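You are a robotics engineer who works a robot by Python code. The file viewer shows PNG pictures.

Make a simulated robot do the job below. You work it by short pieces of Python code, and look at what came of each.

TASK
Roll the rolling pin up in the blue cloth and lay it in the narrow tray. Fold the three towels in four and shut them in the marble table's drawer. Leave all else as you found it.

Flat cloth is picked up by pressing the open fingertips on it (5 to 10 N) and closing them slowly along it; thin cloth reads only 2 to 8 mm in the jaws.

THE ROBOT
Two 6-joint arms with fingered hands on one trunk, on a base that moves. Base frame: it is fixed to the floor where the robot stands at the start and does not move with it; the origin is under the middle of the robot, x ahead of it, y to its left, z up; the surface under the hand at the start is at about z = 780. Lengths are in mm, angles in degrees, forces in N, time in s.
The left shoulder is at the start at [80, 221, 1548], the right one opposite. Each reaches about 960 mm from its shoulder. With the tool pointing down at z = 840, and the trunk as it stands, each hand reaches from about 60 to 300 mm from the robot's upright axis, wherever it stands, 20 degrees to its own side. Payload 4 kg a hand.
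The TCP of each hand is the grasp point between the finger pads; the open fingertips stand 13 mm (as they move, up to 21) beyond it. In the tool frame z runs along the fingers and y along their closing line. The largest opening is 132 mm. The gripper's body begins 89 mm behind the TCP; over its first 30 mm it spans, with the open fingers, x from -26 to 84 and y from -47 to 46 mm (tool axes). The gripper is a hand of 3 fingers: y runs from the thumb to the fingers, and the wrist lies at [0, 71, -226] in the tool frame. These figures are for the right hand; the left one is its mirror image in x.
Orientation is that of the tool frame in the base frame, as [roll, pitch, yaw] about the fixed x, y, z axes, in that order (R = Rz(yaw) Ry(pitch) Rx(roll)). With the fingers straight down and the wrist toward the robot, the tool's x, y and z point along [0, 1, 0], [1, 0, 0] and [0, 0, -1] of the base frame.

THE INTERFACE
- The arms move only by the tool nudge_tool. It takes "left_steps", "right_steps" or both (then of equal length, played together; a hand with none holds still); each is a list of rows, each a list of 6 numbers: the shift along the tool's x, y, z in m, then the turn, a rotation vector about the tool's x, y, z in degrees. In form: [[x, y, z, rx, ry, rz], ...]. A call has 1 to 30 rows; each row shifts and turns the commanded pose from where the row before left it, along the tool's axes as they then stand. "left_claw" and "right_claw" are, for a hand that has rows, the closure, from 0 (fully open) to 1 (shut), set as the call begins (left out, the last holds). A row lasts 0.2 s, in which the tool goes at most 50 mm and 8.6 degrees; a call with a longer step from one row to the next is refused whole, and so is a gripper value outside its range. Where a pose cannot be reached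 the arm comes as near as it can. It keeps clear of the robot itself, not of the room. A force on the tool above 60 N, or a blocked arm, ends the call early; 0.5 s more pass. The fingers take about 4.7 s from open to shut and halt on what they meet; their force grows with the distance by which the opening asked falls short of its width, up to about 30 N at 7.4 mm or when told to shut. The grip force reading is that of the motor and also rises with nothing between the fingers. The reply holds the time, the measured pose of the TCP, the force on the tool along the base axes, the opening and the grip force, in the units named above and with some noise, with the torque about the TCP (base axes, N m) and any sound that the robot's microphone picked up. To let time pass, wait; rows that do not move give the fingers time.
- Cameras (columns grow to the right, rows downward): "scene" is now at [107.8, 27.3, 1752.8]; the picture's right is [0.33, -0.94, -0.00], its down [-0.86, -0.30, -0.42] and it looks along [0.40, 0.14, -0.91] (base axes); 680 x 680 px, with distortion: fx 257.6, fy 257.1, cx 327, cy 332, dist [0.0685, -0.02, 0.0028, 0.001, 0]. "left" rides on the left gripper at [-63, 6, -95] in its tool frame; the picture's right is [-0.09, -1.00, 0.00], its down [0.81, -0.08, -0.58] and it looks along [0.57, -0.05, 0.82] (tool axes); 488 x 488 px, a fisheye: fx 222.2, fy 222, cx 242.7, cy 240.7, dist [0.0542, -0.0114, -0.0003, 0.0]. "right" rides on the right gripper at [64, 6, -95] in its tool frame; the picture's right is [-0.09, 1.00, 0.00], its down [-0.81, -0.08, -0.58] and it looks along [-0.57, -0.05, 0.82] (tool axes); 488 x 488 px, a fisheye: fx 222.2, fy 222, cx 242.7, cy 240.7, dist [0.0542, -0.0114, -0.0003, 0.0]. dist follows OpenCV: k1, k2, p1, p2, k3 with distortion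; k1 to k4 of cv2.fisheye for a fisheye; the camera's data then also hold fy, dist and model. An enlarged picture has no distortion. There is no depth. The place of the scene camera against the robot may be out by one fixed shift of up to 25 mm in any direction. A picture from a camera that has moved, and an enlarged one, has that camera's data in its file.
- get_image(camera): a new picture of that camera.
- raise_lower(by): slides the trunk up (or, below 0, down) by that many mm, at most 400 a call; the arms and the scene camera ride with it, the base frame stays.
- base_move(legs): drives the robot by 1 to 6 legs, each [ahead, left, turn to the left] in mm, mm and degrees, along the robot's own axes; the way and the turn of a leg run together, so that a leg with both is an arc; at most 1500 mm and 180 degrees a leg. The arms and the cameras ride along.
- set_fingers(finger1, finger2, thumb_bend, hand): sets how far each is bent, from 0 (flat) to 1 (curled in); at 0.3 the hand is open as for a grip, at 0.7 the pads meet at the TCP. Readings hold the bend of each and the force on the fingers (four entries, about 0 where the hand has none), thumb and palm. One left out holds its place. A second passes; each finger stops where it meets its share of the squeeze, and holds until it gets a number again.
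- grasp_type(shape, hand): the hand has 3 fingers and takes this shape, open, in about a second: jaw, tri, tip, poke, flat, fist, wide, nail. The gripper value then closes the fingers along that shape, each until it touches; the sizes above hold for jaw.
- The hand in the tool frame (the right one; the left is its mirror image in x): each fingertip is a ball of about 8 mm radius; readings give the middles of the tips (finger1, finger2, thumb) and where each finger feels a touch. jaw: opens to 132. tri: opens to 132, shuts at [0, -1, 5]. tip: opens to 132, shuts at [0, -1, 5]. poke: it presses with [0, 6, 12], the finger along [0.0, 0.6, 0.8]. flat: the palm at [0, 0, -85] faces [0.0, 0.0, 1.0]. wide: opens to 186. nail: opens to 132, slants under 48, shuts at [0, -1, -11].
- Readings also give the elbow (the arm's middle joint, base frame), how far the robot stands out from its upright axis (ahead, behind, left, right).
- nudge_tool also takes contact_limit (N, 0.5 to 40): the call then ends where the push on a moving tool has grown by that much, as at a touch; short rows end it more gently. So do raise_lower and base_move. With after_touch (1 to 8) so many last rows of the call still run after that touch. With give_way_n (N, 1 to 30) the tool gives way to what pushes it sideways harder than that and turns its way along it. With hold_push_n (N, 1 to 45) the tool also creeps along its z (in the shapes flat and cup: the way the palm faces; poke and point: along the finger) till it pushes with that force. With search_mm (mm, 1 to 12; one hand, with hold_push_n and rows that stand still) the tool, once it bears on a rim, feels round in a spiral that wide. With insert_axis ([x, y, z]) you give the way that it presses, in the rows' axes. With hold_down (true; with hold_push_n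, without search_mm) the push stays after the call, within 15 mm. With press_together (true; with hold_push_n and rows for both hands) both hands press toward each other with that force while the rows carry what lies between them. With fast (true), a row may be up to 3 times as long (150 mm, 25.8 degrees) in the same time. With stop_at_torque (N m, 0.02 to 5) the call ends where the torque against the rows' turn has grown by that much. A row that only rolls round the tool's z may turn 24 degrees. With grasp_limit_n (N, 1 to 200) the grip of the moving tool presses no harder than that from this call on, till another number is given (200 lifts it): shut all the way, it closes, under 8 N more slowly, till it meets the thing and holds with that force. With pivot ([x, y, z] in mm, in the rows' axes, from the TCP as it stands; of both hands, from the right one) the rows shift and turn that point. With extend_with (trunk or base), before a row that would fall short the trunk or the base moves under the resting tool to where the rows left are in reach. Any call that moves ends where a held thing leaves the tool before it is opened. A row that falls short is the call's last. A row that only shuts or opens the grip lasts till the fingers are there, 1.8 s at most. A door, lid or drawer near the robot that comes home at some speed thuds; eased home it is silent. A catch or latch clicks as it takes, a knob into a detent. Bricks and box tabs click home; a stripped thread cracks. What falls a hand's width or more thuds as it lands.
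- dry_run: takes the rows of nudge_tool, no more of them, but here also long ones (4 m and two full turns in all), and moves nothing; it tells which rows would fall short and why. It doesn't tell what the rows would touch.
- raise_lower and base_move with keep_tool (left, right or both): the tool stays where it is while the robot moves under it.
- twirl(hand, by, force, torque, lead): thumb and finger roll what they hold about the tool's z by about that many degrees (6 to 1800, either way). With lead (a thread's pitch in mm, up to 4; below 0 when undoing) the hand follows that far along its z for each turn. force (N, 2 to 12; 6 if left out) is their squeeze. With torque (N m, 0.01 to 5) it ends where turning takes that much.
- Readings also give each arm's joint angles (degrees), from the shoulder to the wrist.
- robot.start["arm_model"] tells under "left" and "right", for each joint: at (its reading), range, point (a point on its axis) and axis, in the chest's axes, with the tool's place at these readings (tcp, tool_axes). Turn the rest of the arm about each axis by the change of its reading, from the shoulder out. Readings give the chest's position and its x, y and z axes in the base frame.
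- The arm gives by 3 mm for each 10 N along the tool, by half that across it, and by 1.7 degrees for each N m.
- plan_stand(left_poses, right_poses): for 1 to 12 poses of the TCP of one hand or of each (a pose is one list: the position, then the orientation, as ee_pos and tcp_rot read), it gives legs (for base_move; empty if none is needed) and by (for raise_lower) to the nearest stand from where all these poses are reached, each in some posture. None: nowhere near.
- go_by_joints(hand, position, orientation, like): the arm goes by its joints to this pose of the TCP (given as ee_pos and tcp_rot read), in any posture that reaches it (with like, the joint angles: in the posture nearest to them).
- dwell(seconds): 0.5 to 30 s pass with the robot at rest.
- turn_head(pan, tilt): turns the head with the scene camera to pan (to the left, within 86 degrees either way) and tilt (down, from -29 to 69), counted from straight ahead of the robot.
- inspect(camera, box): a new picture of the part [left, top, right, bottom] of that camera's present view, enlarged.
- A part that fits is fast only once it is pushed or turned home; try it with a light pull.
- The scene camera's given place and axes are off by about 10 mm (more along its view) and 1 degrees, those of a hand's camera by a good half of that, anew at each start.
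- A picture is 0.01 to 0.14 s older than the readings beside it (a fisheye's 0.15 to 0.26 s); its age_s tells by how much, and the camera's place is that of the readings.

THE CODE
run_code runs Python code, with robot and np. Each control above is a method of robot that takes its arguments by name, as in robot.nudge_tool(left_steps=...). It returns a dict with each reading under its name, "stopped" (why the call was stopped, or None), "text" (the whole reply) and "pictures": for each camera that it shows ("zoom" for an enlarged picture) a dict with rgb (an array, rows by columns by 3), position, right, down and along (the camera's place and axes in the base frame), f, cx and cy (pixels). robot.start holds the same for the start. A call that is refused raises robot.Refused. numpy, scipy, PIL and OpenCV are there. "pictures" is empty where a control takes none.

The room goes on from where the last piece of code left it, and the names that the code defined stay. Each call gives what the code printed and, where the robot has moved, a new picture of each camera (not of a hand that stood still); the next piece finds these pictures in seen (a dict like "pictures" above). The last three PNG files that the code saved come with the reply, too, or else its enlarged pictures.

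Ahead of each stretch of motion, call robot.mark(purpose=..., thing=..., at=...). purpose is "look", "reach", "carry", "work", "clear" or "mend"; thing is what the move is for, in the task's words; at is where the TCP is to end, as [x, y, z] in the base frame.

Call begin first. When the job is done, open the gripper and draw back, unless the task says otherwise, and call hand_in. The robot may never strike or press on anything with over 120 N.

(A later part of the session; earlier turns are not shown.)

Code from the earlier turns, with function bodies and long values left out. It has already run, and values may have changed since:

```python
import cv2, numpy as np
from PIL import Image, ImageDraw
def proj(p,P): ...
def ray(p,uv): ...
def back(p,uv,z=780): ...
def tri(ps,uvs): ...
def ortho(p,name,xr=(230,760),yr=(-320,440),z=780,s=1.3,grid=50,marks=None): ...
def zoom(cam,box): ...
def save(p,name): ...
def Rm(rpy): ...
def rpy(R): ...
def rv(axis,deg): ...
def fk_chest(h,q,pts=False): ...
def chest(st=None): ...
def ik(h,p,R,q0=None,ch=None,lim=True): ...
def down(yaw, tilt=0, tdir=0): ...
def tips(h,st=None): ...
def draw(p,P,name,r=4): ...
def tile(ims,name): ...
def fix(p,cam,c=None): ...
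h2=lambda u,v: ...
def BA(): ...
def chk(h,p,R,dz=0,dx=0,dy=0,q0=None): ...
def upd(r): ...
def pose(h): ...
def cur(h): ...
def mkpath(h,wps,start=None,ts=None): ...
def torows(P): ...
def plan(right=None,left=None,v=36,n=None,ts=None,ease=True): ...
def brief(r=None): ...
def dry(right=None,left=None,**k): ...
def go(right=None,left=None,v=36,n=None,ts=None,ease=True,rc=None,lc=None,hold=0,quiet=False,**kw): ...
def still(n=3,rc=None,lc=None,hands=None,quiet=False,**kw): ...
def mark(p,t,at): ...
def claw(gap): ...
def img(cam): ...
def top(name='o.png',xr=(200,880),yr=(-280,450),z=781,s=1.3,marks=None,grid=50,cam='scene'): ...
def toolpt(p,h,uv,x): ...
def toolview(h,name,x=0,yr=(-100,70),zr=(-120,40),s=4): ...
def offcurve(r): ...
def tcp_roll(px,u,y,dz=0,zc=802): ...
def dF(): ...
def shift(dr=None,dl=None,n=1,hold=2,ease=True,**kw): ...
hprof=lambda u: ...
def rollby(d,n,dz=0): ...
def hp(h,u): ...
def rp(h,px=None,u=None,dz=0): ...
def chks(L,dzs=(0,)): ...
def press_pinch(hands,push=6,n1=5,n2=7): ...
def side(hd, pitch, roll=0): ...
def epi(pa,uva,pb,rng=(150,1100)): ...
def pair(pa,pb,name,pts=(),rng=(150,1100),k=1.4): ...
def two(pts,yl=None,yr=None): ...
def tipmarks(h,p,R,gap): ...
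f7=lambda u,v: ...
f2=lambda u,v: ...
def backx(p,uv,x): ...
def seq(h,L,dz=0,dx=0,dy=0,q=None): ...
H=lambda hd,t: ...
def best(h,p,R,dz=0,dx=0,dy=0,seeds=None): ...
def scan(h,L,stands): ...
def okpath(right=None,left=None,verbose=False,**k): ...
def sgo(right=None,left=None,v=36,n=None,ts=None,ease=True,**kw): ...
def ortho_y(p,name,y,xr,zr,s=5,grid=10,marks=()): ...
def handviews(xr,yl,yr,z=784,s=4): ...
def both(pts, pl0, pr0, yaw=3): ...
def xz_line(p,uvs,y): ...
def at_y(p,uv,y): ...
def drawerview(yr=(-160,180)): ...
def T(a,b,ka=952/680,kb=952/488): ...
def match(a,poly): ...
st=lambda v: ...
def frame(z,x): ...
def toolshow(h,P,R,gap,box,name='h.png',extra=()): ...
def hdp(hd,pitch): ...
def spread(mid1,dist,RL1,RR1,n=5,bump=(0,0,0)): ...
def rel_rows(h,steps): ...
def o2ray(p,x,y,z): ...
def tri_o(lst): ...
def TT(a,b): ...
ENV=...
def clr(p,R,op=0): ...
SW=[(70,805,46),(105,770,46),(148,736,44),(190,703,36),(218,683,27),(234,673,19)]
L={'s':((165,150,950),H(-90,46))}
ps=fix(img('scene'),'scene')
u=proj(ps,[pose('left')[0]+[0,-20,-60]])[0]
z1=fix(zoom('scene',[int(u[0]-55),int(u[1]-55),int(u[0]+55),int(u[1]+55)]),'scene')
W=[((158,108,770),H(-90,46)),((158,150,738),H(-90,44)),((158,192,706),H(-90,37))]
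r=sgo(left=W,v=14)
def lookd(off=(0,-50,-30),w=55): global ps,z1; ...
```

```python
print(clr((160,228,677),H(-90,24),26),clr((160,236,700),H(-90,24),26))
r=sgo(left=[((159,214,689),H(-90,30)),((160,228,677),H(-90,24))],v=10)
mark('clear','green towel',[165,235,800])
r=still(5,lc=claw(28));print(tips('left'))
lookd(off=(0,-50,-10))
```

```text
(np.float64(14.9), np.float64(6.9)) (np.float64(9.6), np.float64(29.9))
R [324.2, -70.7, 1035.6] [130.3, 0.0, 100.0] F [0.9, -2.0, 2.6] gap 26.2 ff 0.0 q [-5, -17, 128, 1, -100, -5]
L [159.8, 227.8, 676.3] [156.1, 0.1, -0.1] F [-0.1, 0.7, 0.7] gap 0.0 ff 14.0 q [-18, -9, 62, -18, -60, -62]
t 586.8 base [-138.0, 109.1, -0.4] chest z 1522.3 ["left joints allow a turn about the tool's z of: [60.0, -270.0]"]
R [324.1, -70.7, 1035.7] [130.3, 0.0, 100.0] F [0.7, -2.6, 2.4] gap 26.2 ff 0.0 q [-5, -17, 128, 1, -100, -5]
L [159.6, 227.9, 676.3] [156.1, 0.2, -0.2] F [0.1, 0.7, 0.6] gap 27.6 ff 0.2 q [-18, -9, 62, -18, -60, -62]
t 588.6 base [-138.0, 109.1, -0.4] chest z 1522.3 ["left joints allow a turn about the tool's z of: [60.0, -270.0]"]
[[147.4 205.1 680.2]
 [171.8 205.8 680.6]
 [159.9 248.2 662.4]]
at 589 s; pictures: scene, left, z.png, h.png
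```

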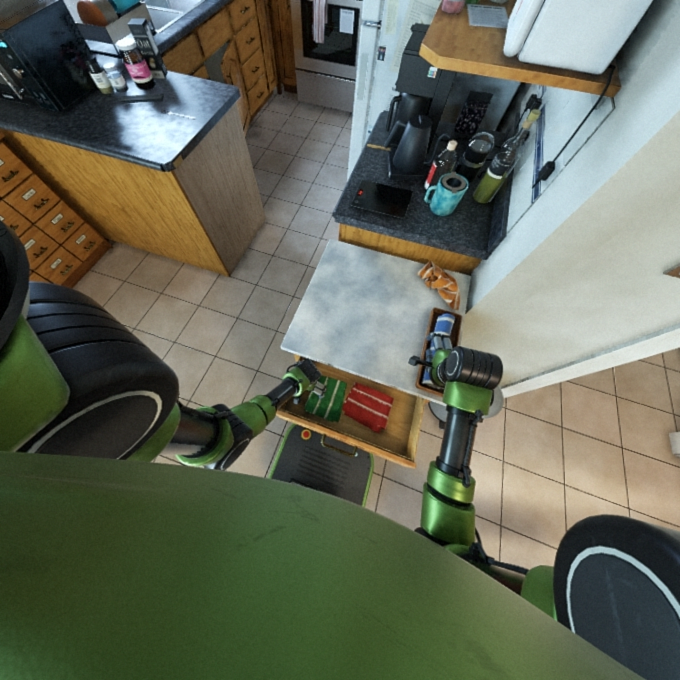

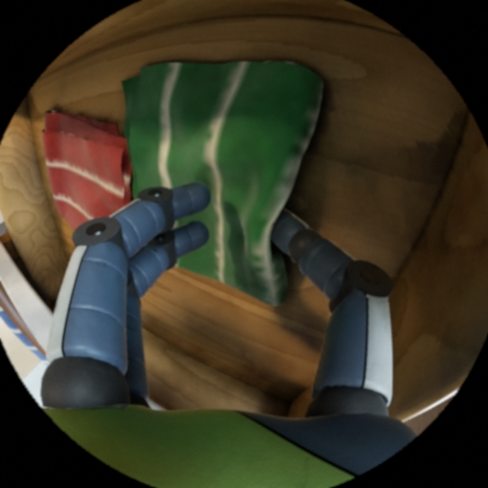

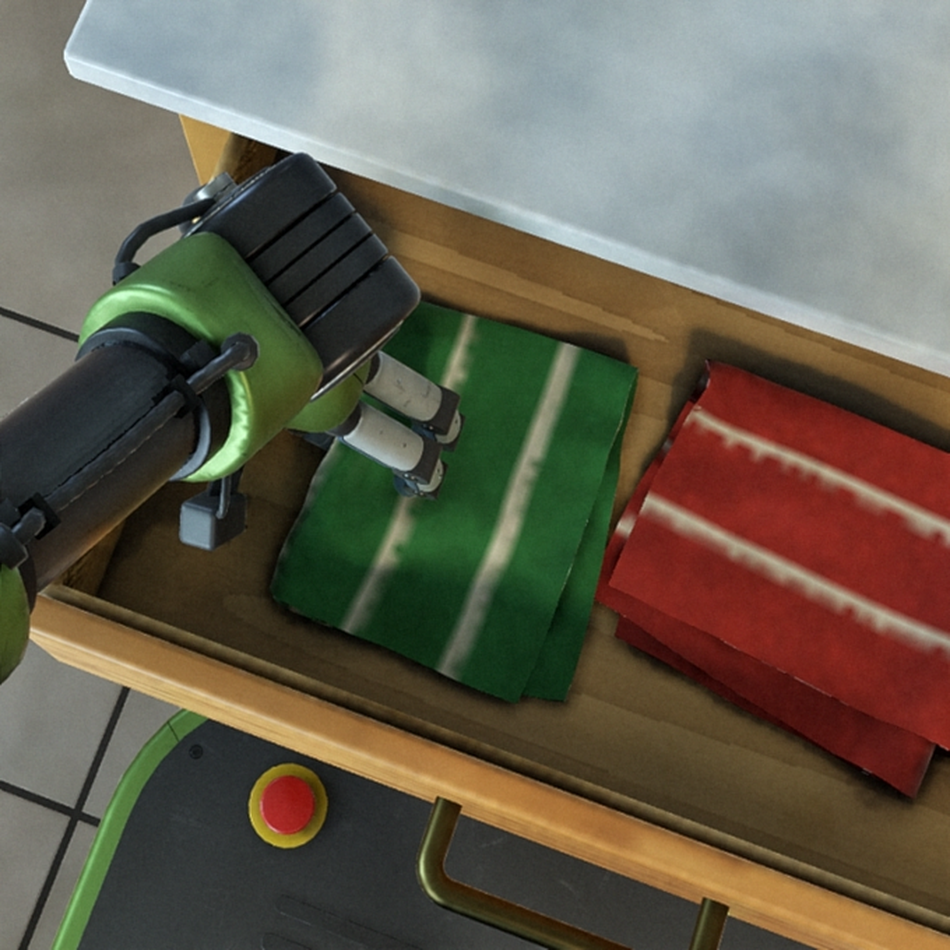

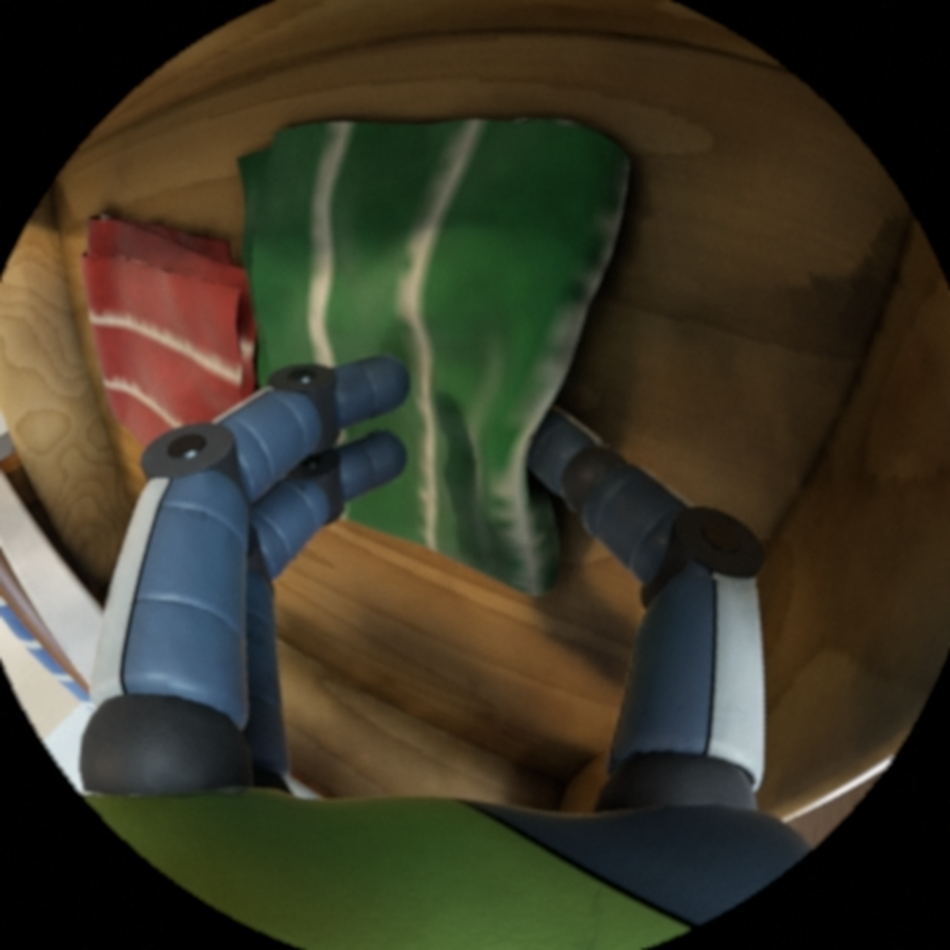

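```python
W=[((160,238,679),H(-90,16)),((162,246,705),H(-90,14)),((175,250,790),H(-80,22)),((230,270,880),down(-55,42,-45))]
print([clr(p,R,28) for p,R in W[:2]])
r=sgo(left=W,v=22)
top('o.png',xr=(0,300),yr=(-190,360),z=657,s=2.6,grid=25)
ps=fix(img('scene'),'scene');u=proj(ps,[(745,-115,790)])[0]
zo=fix(zoom('scene',[int(u[0]-36),int(u[1]-36),int(u[0]+36),int(u[1]+36)]),'scene');Image.fromarray(zo['rgb']).resize((950,950),Image.LANCZOS).save('z.png')
```

```text
[(np.float64(10.0), np.float64(11.7)), (np.float64(3.1), np.float64(38.5))]
R [323.8, -70.6, 1035.8] [130.2, 0.0, 100.0] F [0.7, -1.8, 2.4] gap 26.2 ff 0.1 q [-5, -17, 128, 1, -100, -5]
L [228.8, 270.8, 880.0] [138.2, -6.6, 37.8] F [0.5, 0.5, 0.9] gap 27.6 ff 0.0 q [2, -26, 110, -2, -78, -53]
t 592.8 base [-138.0, 109.1, -0.4] chest z 1522.3 ["left joints allow a turn about the tool's z of: [80.0, -170.0]"]
at 593 s; pictures: scene, left, o.png, z.png
```

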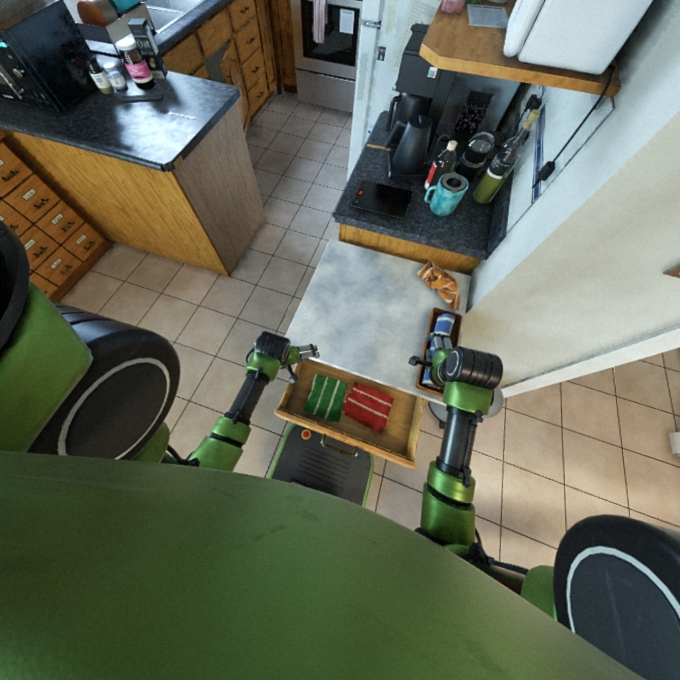

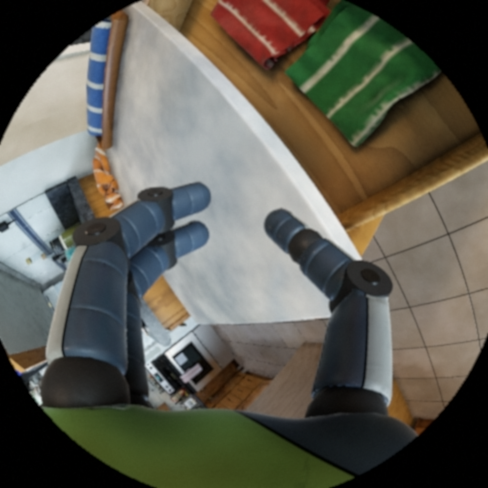

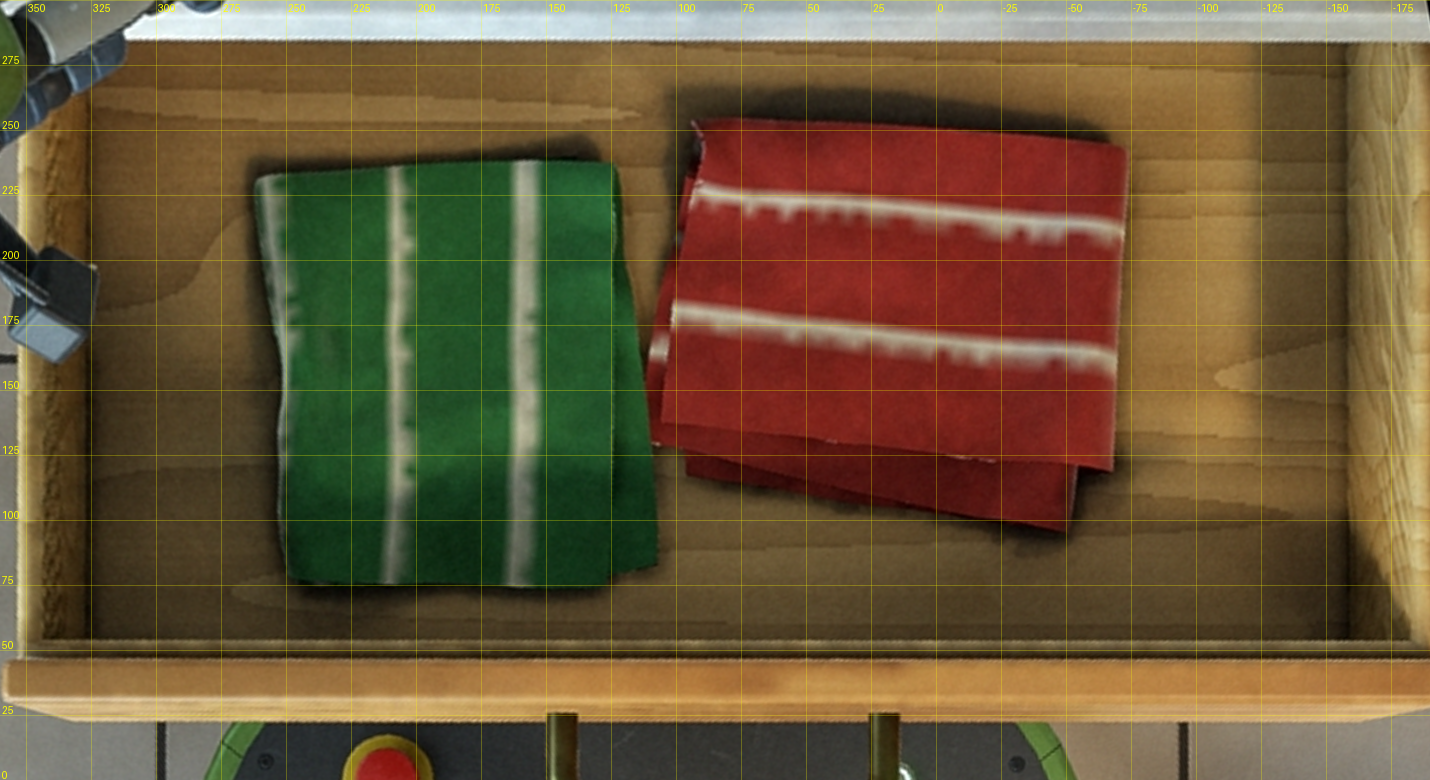

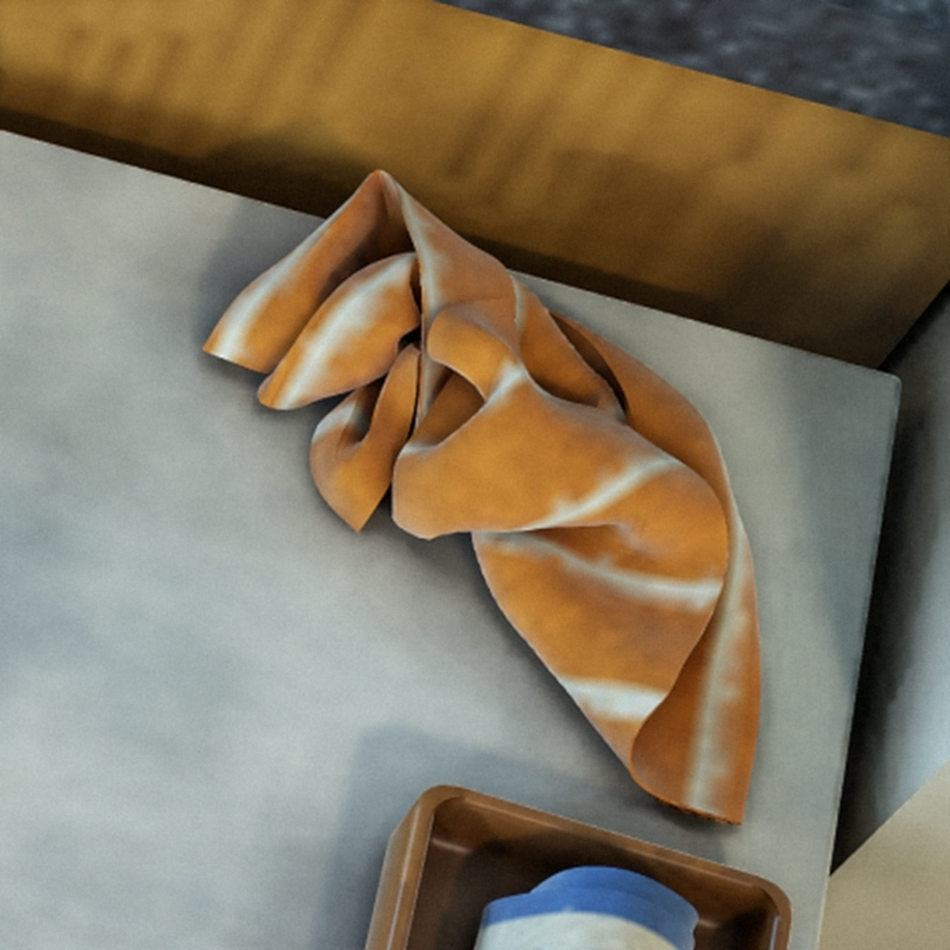

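```python
ZO1=zo
pr=fix(img('right'),'right');u=proj(pr,[(745,-115,790)])[0];print(u)
zr_=fix(zoom('right',[int(u[0]-45),int(u[1]-50),int(u[0]+45),int(u[1]+40)]),'right');Image.fromarray(zr_['rgb']).resize((950,950),Image.LANCZOS).save('h.png')
top('o.png',xr=(600,880),yr=(-260,40),z=785,s=3.2,grid=20)
L={'v':((620,-70,900),down(0,45,0)),'a35':((715,-75,797),down(0,35,0)),'a20':((715,-75,797),down(0,20,0)),'a90':((720,-70,797),down(90,20,0)),'a0':((720,-70,797),down(0,0,0))}
scan('right',L,[(-130,128,0),(-160,128,0)])
```

```text
[274.3 169.5]
stand dz,dx,dy (-130, 128, 0)
   v      [  -6.   11.   98.   -1. -104.    5.] 0
   a35    [ -4.  35.  47.   0. -87.   4.] 0
   a20    [ -4.  55.  12.   1. -86.   3.] 11
   a90    [-12.  39.  38. -46. -73. -59.] 0
   a0     [  -4.   57.   12.    2. -100.    3.] 75
stand dz,dx,dy (-160, 128, 0)
   v      [  -6.   13.  101.   -1. -109.    5.] 0
   a35    [ -4.  34.  54.   0. -93.   4.] 0
   a20    [ -4.  55.  17.   1. -92.   3.] 0
   a90    [-12.  36.  47. -44. -78. -64.] 0
   a0     [  -4.   59.   12.    2. -103.    3.] 65
at 593 s; pictures: h.png, o.png
```

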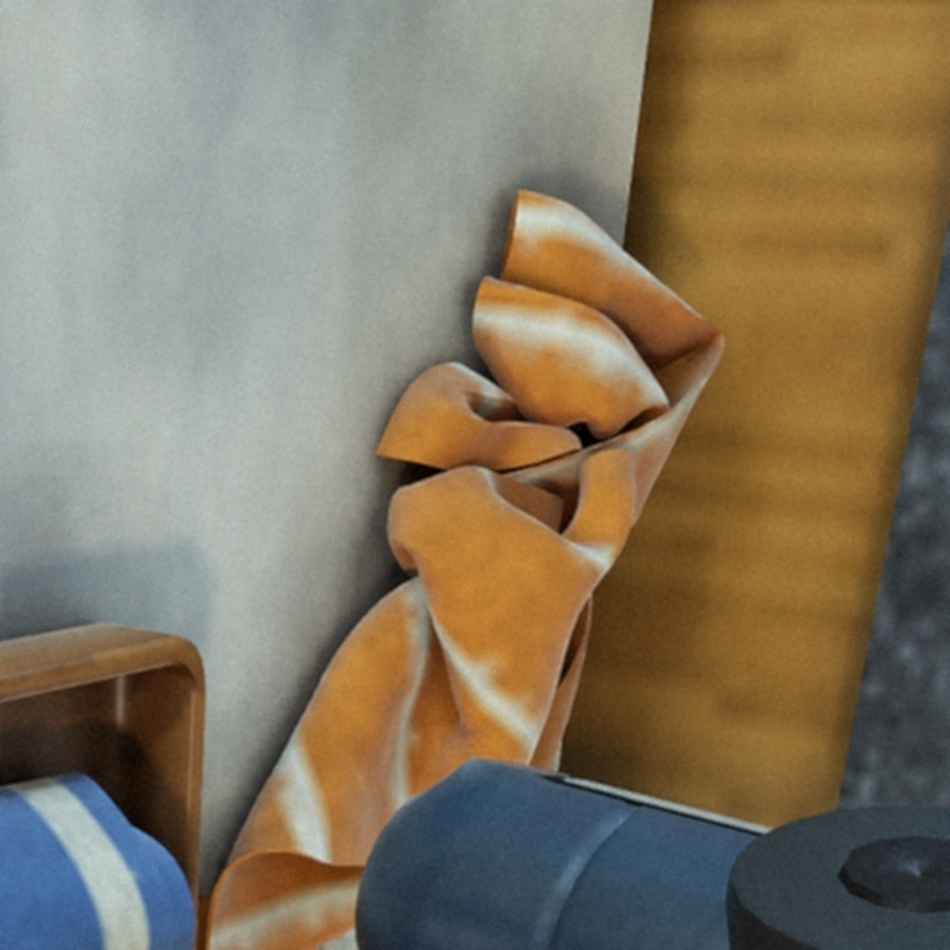

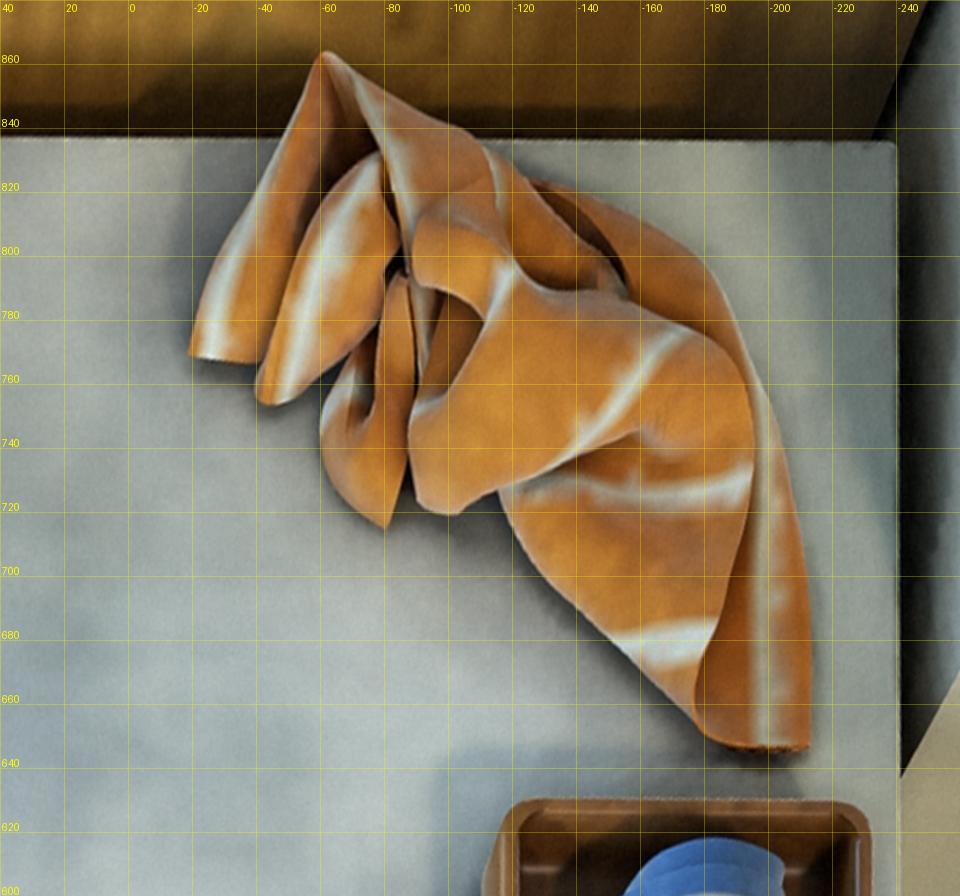

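```python
mark('reach','orange towel',[625,-72,880])
r=sgo(left=[((250,290,1030),down(-35,62,-35))],right=[((497,-72,1027),down(0,45,0))],rc=claw(34))
if r:
    r=upd(robot.base_move(legs=[[130,0,0]]));brief(r)
    r=upd(robot.raise_lower(by=-147));brief(r)
    pr=fix(img('right'),'right');u=proj(pr,[(735,-80,790)])[0];print(u)
    ZR1=fix(zoom('right',[int(u[0]-60),int(u[1]-60),int(u[0]+60),int(u[1]+60)]),'right');Image.fromarray(ZR1['rgb']).resize((950,950),Image.LANCZOS).save('h.png')
```

```text
7 rows: left hand would fall short: row 5, 6, 7 (row 5: the arm would meet the robot's body; short by 20.0 mm and 3.0 degrees; no clear posture reaches the last pose from here; it does with the base 71.0 mm ahead and 71.0 to the left; it does with the tool turned by [9.0, 12.0, 0.0] degrees about the base axes; with extend_with the robot looks for a place from which the rows are in reach)
left fingertips at the last pose, as now bent (base frame): [[256.0, 272.0, 1047.0], [269.0, 292.0, 1047.0], [244.0, 295.0, 1007.0]]
right fingertips at the last pose, as now bent (base frame): [[516.0, -59.0, 1038.0], [516.0, -83.0, 1038.0], [484.0, -71.0, 1007.0]]
NOT RUN
at 593 s; pictures: scene
```

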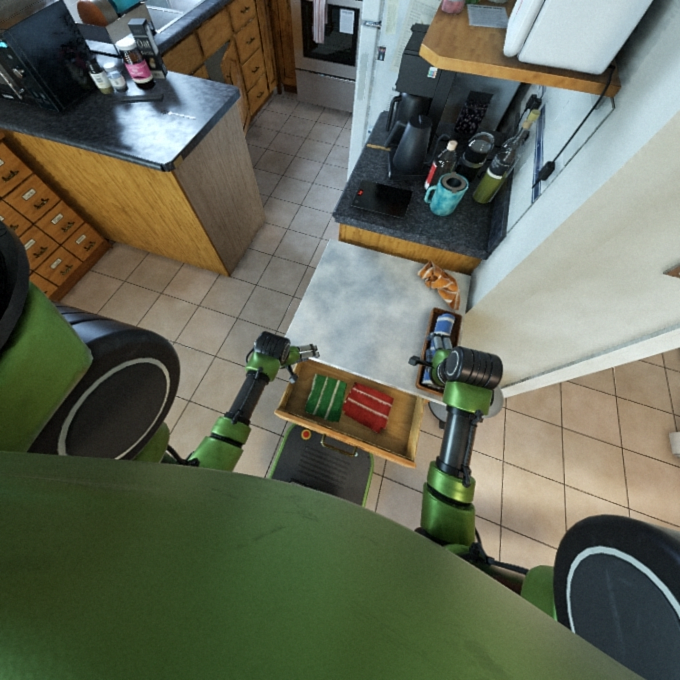

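```python
r=sgo(left=[((330,290,1030),down(-35,62,-35))],right=[((497,-72,1027),down(0,45,0))],rc=claw(34))
if r:
    r=upd(robot.base_move(legs=[[130,0,0]]));brief(r)
    r=upd(robot.raise_lower(by=-147));brief(r)
    pr=fix(img('right'),'right');u=proj(pr,[(735,-80,790)])[0];print(u)
    ZR1=fix(zoom('right',[int(u[0]-60),int(u[1]-60),int(u[0]+60),int(u[1]+60)]),'right');Image.fromarray(ZR1['rgb']).resize((950,950),Image.LANCZOS).save('h.png')
```

```text
R [496.9, -71.8, 1026.5] [135.0, 0.1, 90.0] F [0.4, -1.8, 2.7] gap 33.2 ff 0.0 q [-6, 11, 97, -1, -104, 5]
L [329.7, 290.3, 1030.5] [118.2, -0.1, 55.1] F [1.2, 0.2, 1.9] gap 27.6 ff 0.0 q [13, -19, 123, 16, -89, -46]
t 595.0 base [-138.0, 109.1, -0.4] chest z 1522.3 ["left joints allow a turn about the tool's z of: [100.0, -180.0]", "right joints allow a turn about the tool's z of: [160.0, -170.0]"]
R [629.1, -69.7, 1027.4] [135.0, 0.1, 90.2] F [0.6, -2.3, 2.6] gap 33.2 ff 0.0 q [-6, 12, 97, -1, -104, 5]
L [460.2, 291.8, 1030.7] [118.1, -0.1, 55.3] F [1.1, 0.2, 1.6] gap 27.6 ff 0.1 q [13, -19, 123, 16, -89, -46]
t 597.3 base [-7.5, 110.1, -0.2] chest z 1522.3 []
R [630.1, -69.8, 880.2] [135.0, 0.1, 90.2] F [0.8, -1.8, 3.0] gap 33.2 ff 0.0 q [-6, 12, 97, -1, -104, 5]
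L [461.1, 291.8, 884.1] [118.2, -0.1, 55.2] F [1.2, 0.7, 2.1] gap 27.6 ff 0.1 q [13, -19, 123, 16, -89, -46]
t 599.5 base [-7.5, 110.1, -0.2] chest z 1375.6 []
[250.2 169. ]
at 600 s; pictures: scene, right, left, h.png
```

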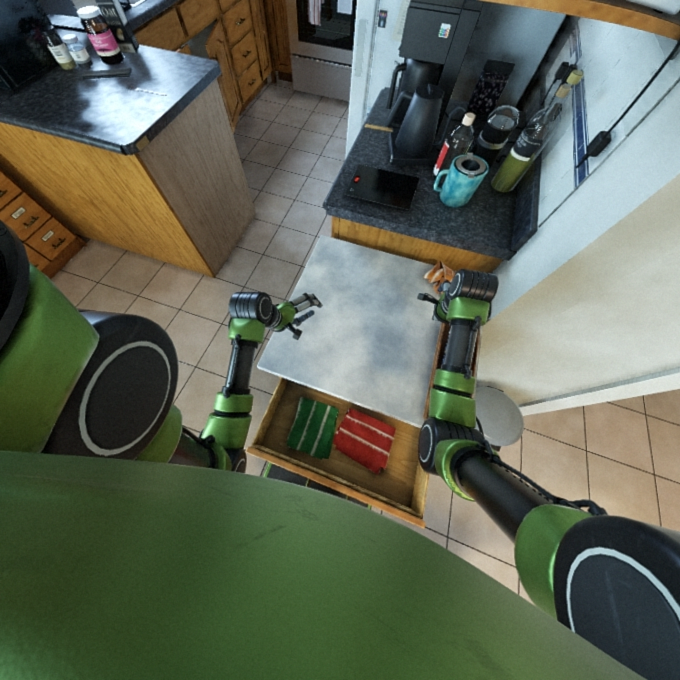

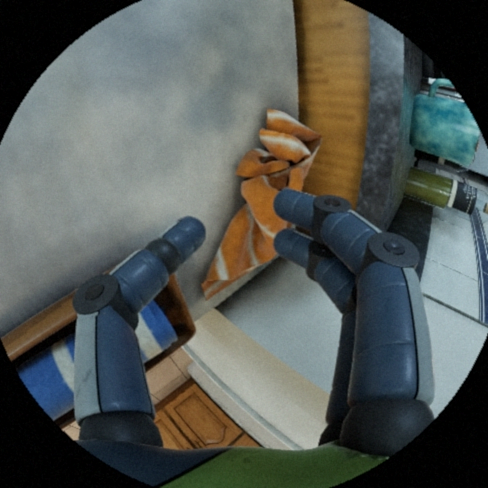

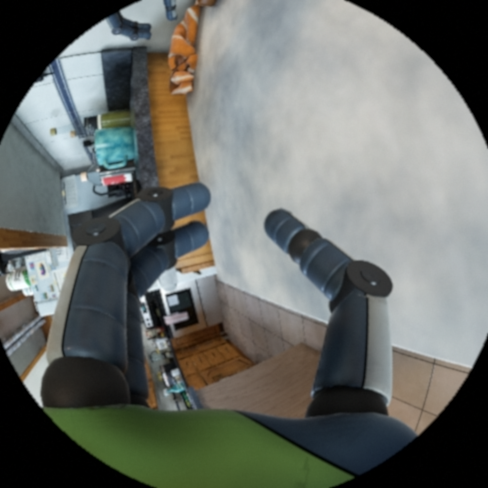

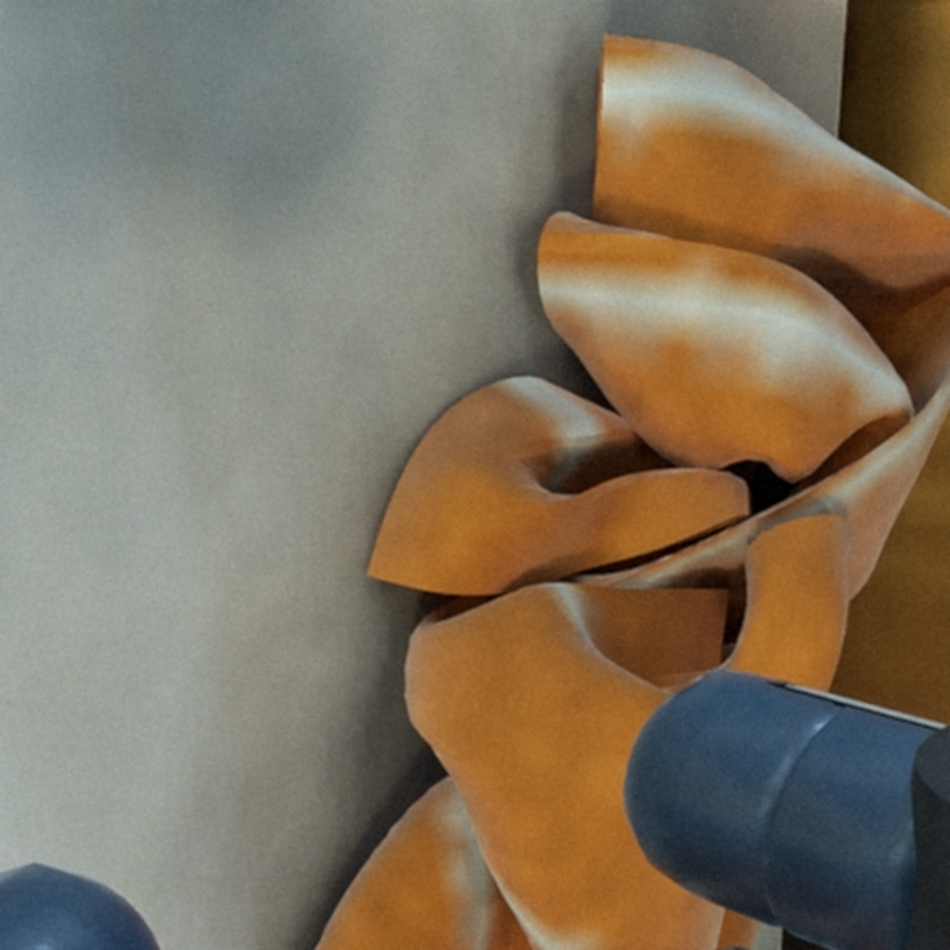

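```python
def T3(lst):
    X,e=tri([p for p,_ in lst],[np.array(uv)*p['rgb'].shape[1]/950 for p,uv in lst]);return X.round(1),e
print('tip',T3([(ZO1,(360,531)),(zr_,(377,455)),(ZR1,(367,573))]))
print('short edge stripe',T3([(ZO1,(320,428)),(zr_,(460,364)),(ZR1,(535,378))]))
print('long edge far',T3([(ZO1,(418,350)),(zr_,(580,440)),(ZR1,(748,500))]))
print('neighbour lobe',T3([(ZO1,(425,540)),(zr_,(392,550)),(ZR1,(410,720))]))
pl=fix(img('left'),'left');u=proj(pl,[(745,-80,795)])[0];print(u)
ZL1=fix(zoom('left',[int(u[0]-40),max(0,int(u[1]-40)),int(u[0]+40),max(0,int(u[1]-40))+80]),'left');Image.fromarray(ZL1['rgb']).resize((950,950),Image.LANCZOS).save('z.png')
ortho(ZR1,'o.png',xr=(690,810),yr=(-140,-20),z=790,s=7.5,grid=10)
```

```text
tip (array([718.3, -82.3, 782.4]), [1.3, 0.6, 1.8])
short edge stripe (array([750.6, -61.4, 786.9]), [1.4, 1.8, 3.0])
long edge far (array([764.2, -79. , 818.1]), [0.8, 1.5, 1.6])
neighbour lobe (array([ 716.2, -103.2,  790.5]), [2.7, 1.9, 2.2])
[187.   61.9]
at 600 s; pictures: z.png, o.png
```

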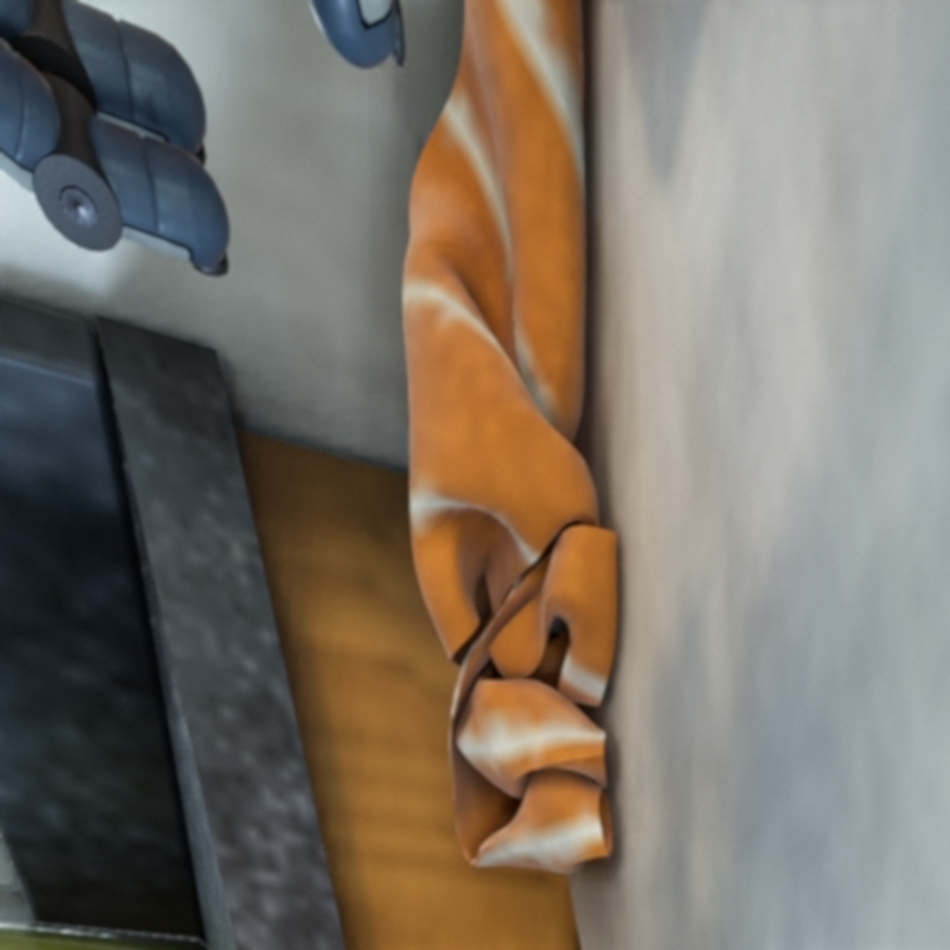

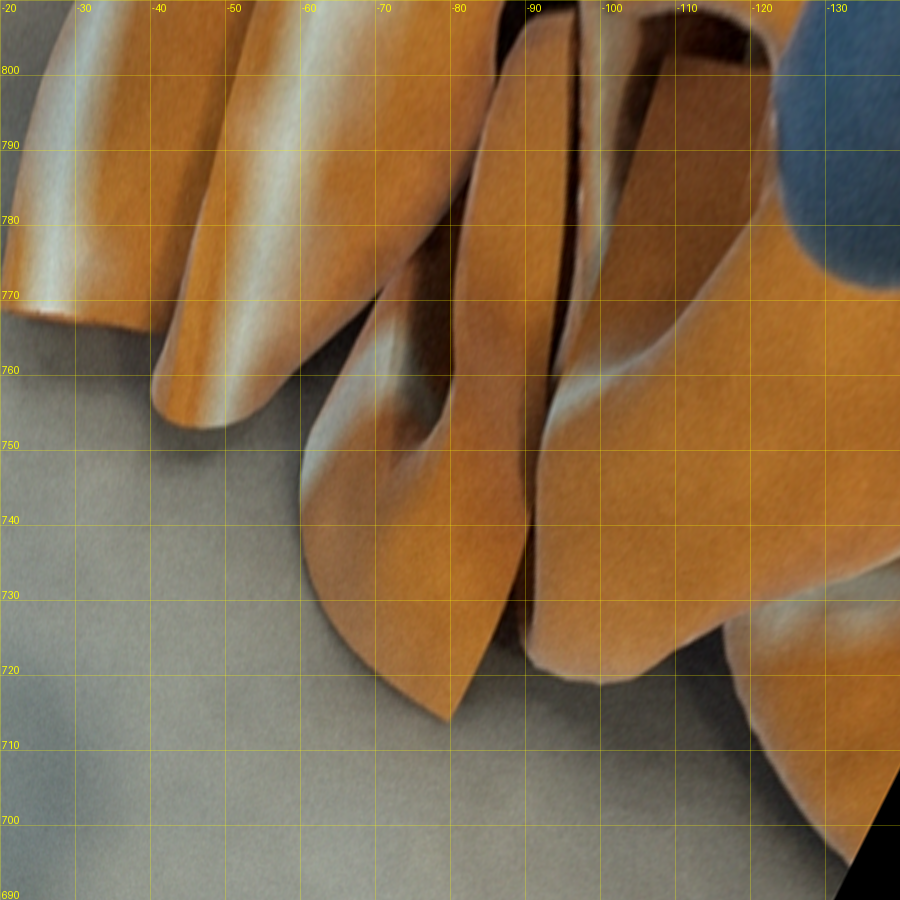

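```python
print('tip',T3([(ZL1,(616,531)),(ZR1,(367,573)),(ZO1,(360,531))]))
def along(pa,a,pb,poly):
    out=None
    for i in range(len(poly)-1):
        for t in np.linspace(0,1,15):
            b=np.array(poly[i])*(1-t)+np.array(poly[i+1])*t;X,e=T3([(pa,a),(pb,b)])
            if out is None or sum(e)<out[0]: out=(sum(e),X,b.round())
    return out
LE=[(367,573),(420,590),(480,596),(530,585),(600,565),(680,540),(748,512)]
for a in [(595,527),(575,526),(556,541),(540,565),(515,597),(495,635)]: print('long',a,along(ZL1,a,ZR1,LE))
SE=[(367,573),(385,515),(410,455),(440,410),(480,385),(535,377),(580,395),(630,425)]
for a in [(618,580),(615,630),(608,680),(598,705)]: print('short',a,along(ZL1,a,ZR1,SE))
print('dimple',T3([(ZL1,(548,612)),(ZR1,(522,465))]))
LB=[(410,720),(405,670),(415,632),(450,615),(500,598),(555,583)]
for a in [(598,515),(590,470),(560,532),(535,560)]: print('lobe',a,along(ZL1,a,ZR1,LB))
```

```text
tip (array([723.1, -84.4, 776.5]), [0.8, 2.2, 1.6])
long (595, 527) (0.0, array([722.5, -84. , 782.8]), array([378., 577.]))
long (575, 526) (0.0, array([725.8, -86.2, 788.1]), array([420., 590.]))
long (556, 541) (0.2, array([734.8, -89. , 792. ]), array([480., 596.]))
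long (540, 565) (0.2, array([744.2, -89.2, 795.8]), array([540., 582.]))
long (515, 597) (0.4, array([755.8, -87.6, 802.8]), array([623., 558.]))
long (495, 635) (0.4, array([769.3, -86.4, 807.8]), array([699., 532.]))
short (618, 580) (0.2, array([732.8, -79.4, 774.2]), array([384., 519.]))
short (615, 630) (0.0, array([739.9, -69.4, 775.8]), array([419., 442.]))
short (608, 680) (0.0, array([752.9, -64. , 776.7]), array([477., 387.]))
short (598, 705) (0.0, array([764.5, -64.9, 777.7]), array([531., 378.]))
dimple (array([739.4, -70. , 797.9]), [0.1, 0.1])
lobe (598, 515) (0.2, array([ 734.1, -100.4,  776.1]), array([411., 648.]))
lobe (590, 470) (0.2, array([ 731.9, -112. ,  776.7]), array([410., 720.]))
lobe (560, 532) (0.2, array([733.4, -90.9, 790.6]), array([468., 609.]))
lobe (535, 560) (0.2, array([742.9, -89.1, 797.6]), array([543., 586.]))
at 600 s; pictures: none, as the robot has not moved
```

```python
mark('reach','orange towel corner',[733,-72,797])
print(okpath(right=[((716,-72,835),down(0,30,0)),((733,-72,800),down(0,28,0)),((733,-72,791),down(0,28,0))],verbose=True))
r=sgo(right=[((680,-72,858),down(0,37,0)),((716,-72,832),down(0,30,0))],v=20,rc=claw(32),hold=1)
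print(tips('right'))
ZR2,I=toolshow('right',(733,-72,800),down(0,28,0),32,[165,115,335,285],extra=[(719,-82,782)])
print('tip est above')
```

```text
7 rows: every row is in reach
right fingertips at the last pose, as now bent (base frame): [[758.0, -60.0, 798.0], [758.0, -84.0, 798.0], [712.0, -72.0, 775.0]]
True
R [715.9, -71.5, 831.6] [150.2, 0.1, 90.3] F [0.2, -1.8, 1.8] gap 31.5 ff 0.1 q [-4, 36, 56, 1, -102, 4]
L [460.9, 291.9, 883.6] [118.2, -0.1, 55.3] F [1.0, 0.9, 1.9] gap 27.6 ff 0.0 q [13, -19, 123, 16, -89, -46]
t 601.5 base [-7.5, 110.1, -0.2] chest z 1375.7 ["right joints allow a turn about the tool's z of: [160.0, -170.0]"]
[[738.6 -58.7 839.5]
 [739.2 -83.3 838.9]
 [695.9 -71.9 816.1]]
tip est above
at 602 s; pictures: scene, right, h.png
```

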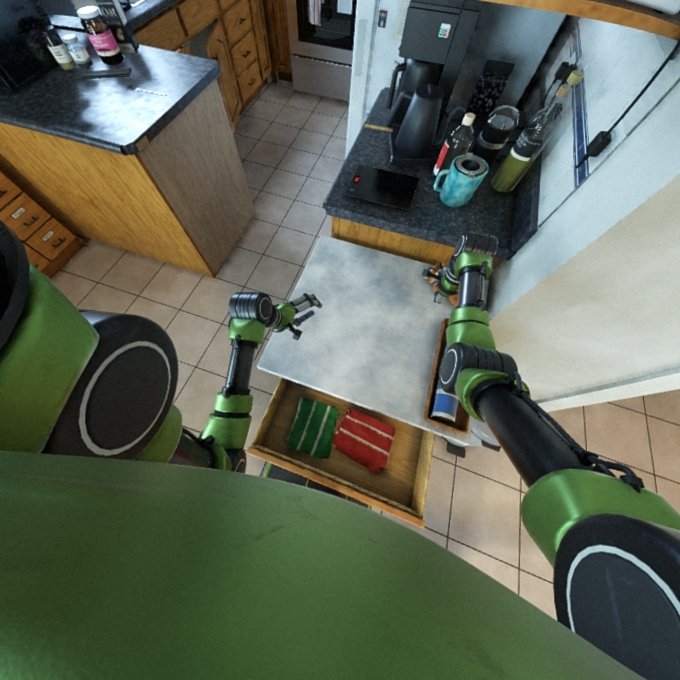

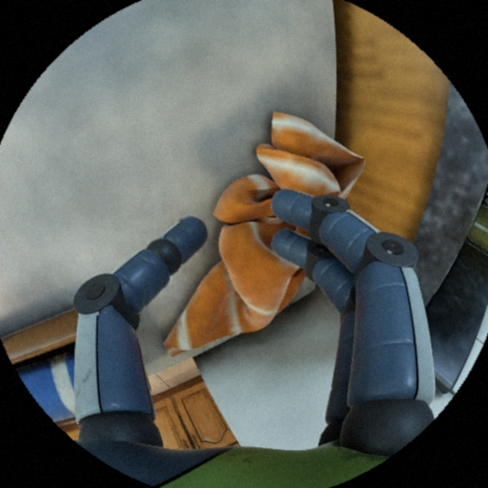

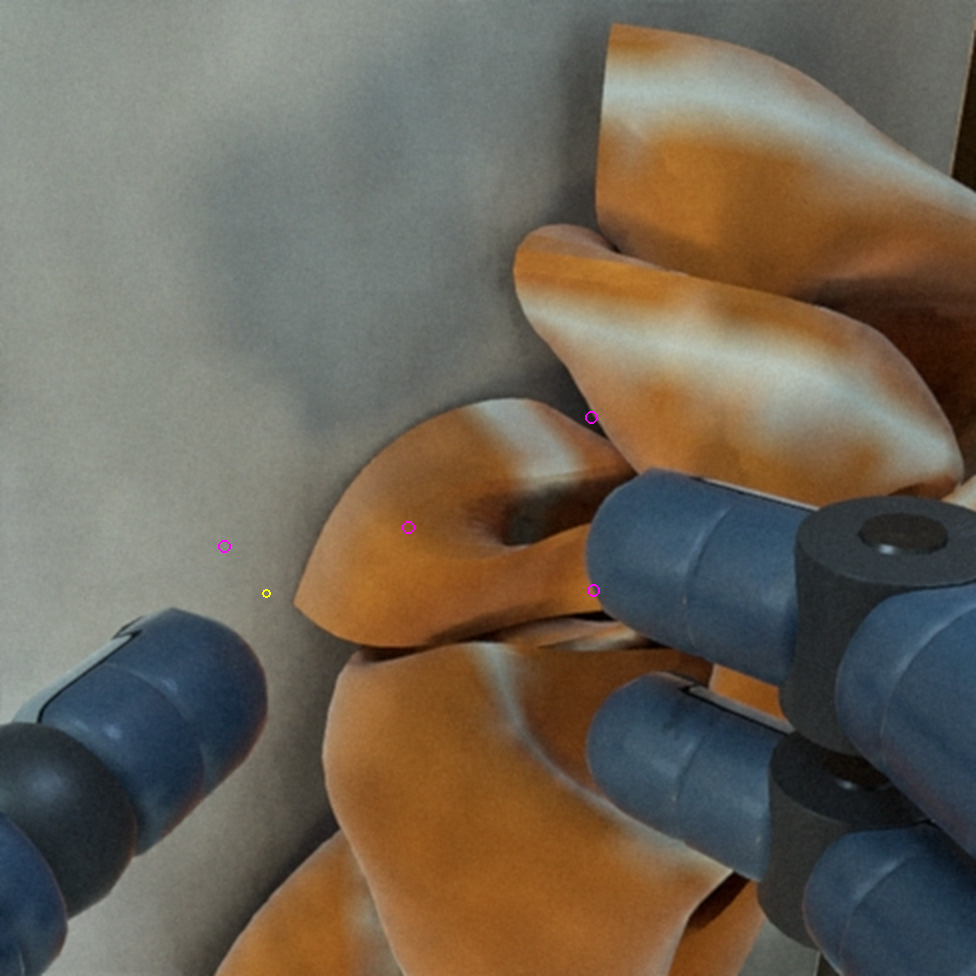

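```python
Rg=down(0,26,0)
r=sgo(right=[((730,-73,815),down(0,27,0)),((735,-73,805),Rg)],v=10,rc=claw(26))
r=shift(dr=(0,0,-8),n=4,hold=0,ease=False,contact_limit=4);brief(r);print(tips('right'))
ZR3,I=toolshow('right',pose('right')[0],pose('right')[1],26,[165,135,325,295])
```

```text
R [735.5, -72.9, 804.9] [153.8, -0.2, 89.7] F [0.3, -1.4, 2.1] gap 25.5 ff 0.1 q [-4, 46, 32, 1, -92, 4]
L [461.0, 291.9, 883.5] [118.2, -0.1, 55.3] F [0.9, 0.9, 2.0] gap 27.6 ff 0.1 q [13, -19, 123, 16, -88, -46]
t 603.2 base [-7.5, 110.1, -0.2] chest z 1375.7 ["right joints allow a turn about the tool's z of: [160.0, -170.0]"]
STOPPED stopped in row 4 (right hand): the force on the tool changed by as much as was asked; the commanded pose now lies on the row's line, as far along as the tool got
STOPPED stopped in row 4 (right hand): the force on the tool changed by as much as was asked; the commanded pose now lies on the row's line, as far along as the tool got
R [736.6, -73.0, 803.6] [153.8, -0.2, 89.7] F [0.0, -1.2, 4.3] gap 24.8 ff 0.0 q [-4, 47, 31, 1, -91, 4]
L [461.0, 291.9, 883.4] [118.2, -0.1, 55.3] F [0.9, 0.5, 1.6] gap 27.6 ff 0.0 q [13, -19, 123, 16, -89, -46]
t 604.5 base [-7.5, 110.2, -0.2] chest z 1375.7 ["right joints allow a turn about the tool's z of: [160.0, -170.0]", "stopped in row 4 (right hand): the force on the tool changed by as much as was asked; the commanded pose now lies on the row's line, as far along as the tool got"]
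[[757.8 -60.7 808.6]
 [757.9 -85.2 808.9]
 [718.2 -72.8 790.3]]
at 604 s; pictures: scene, right, h.png
```

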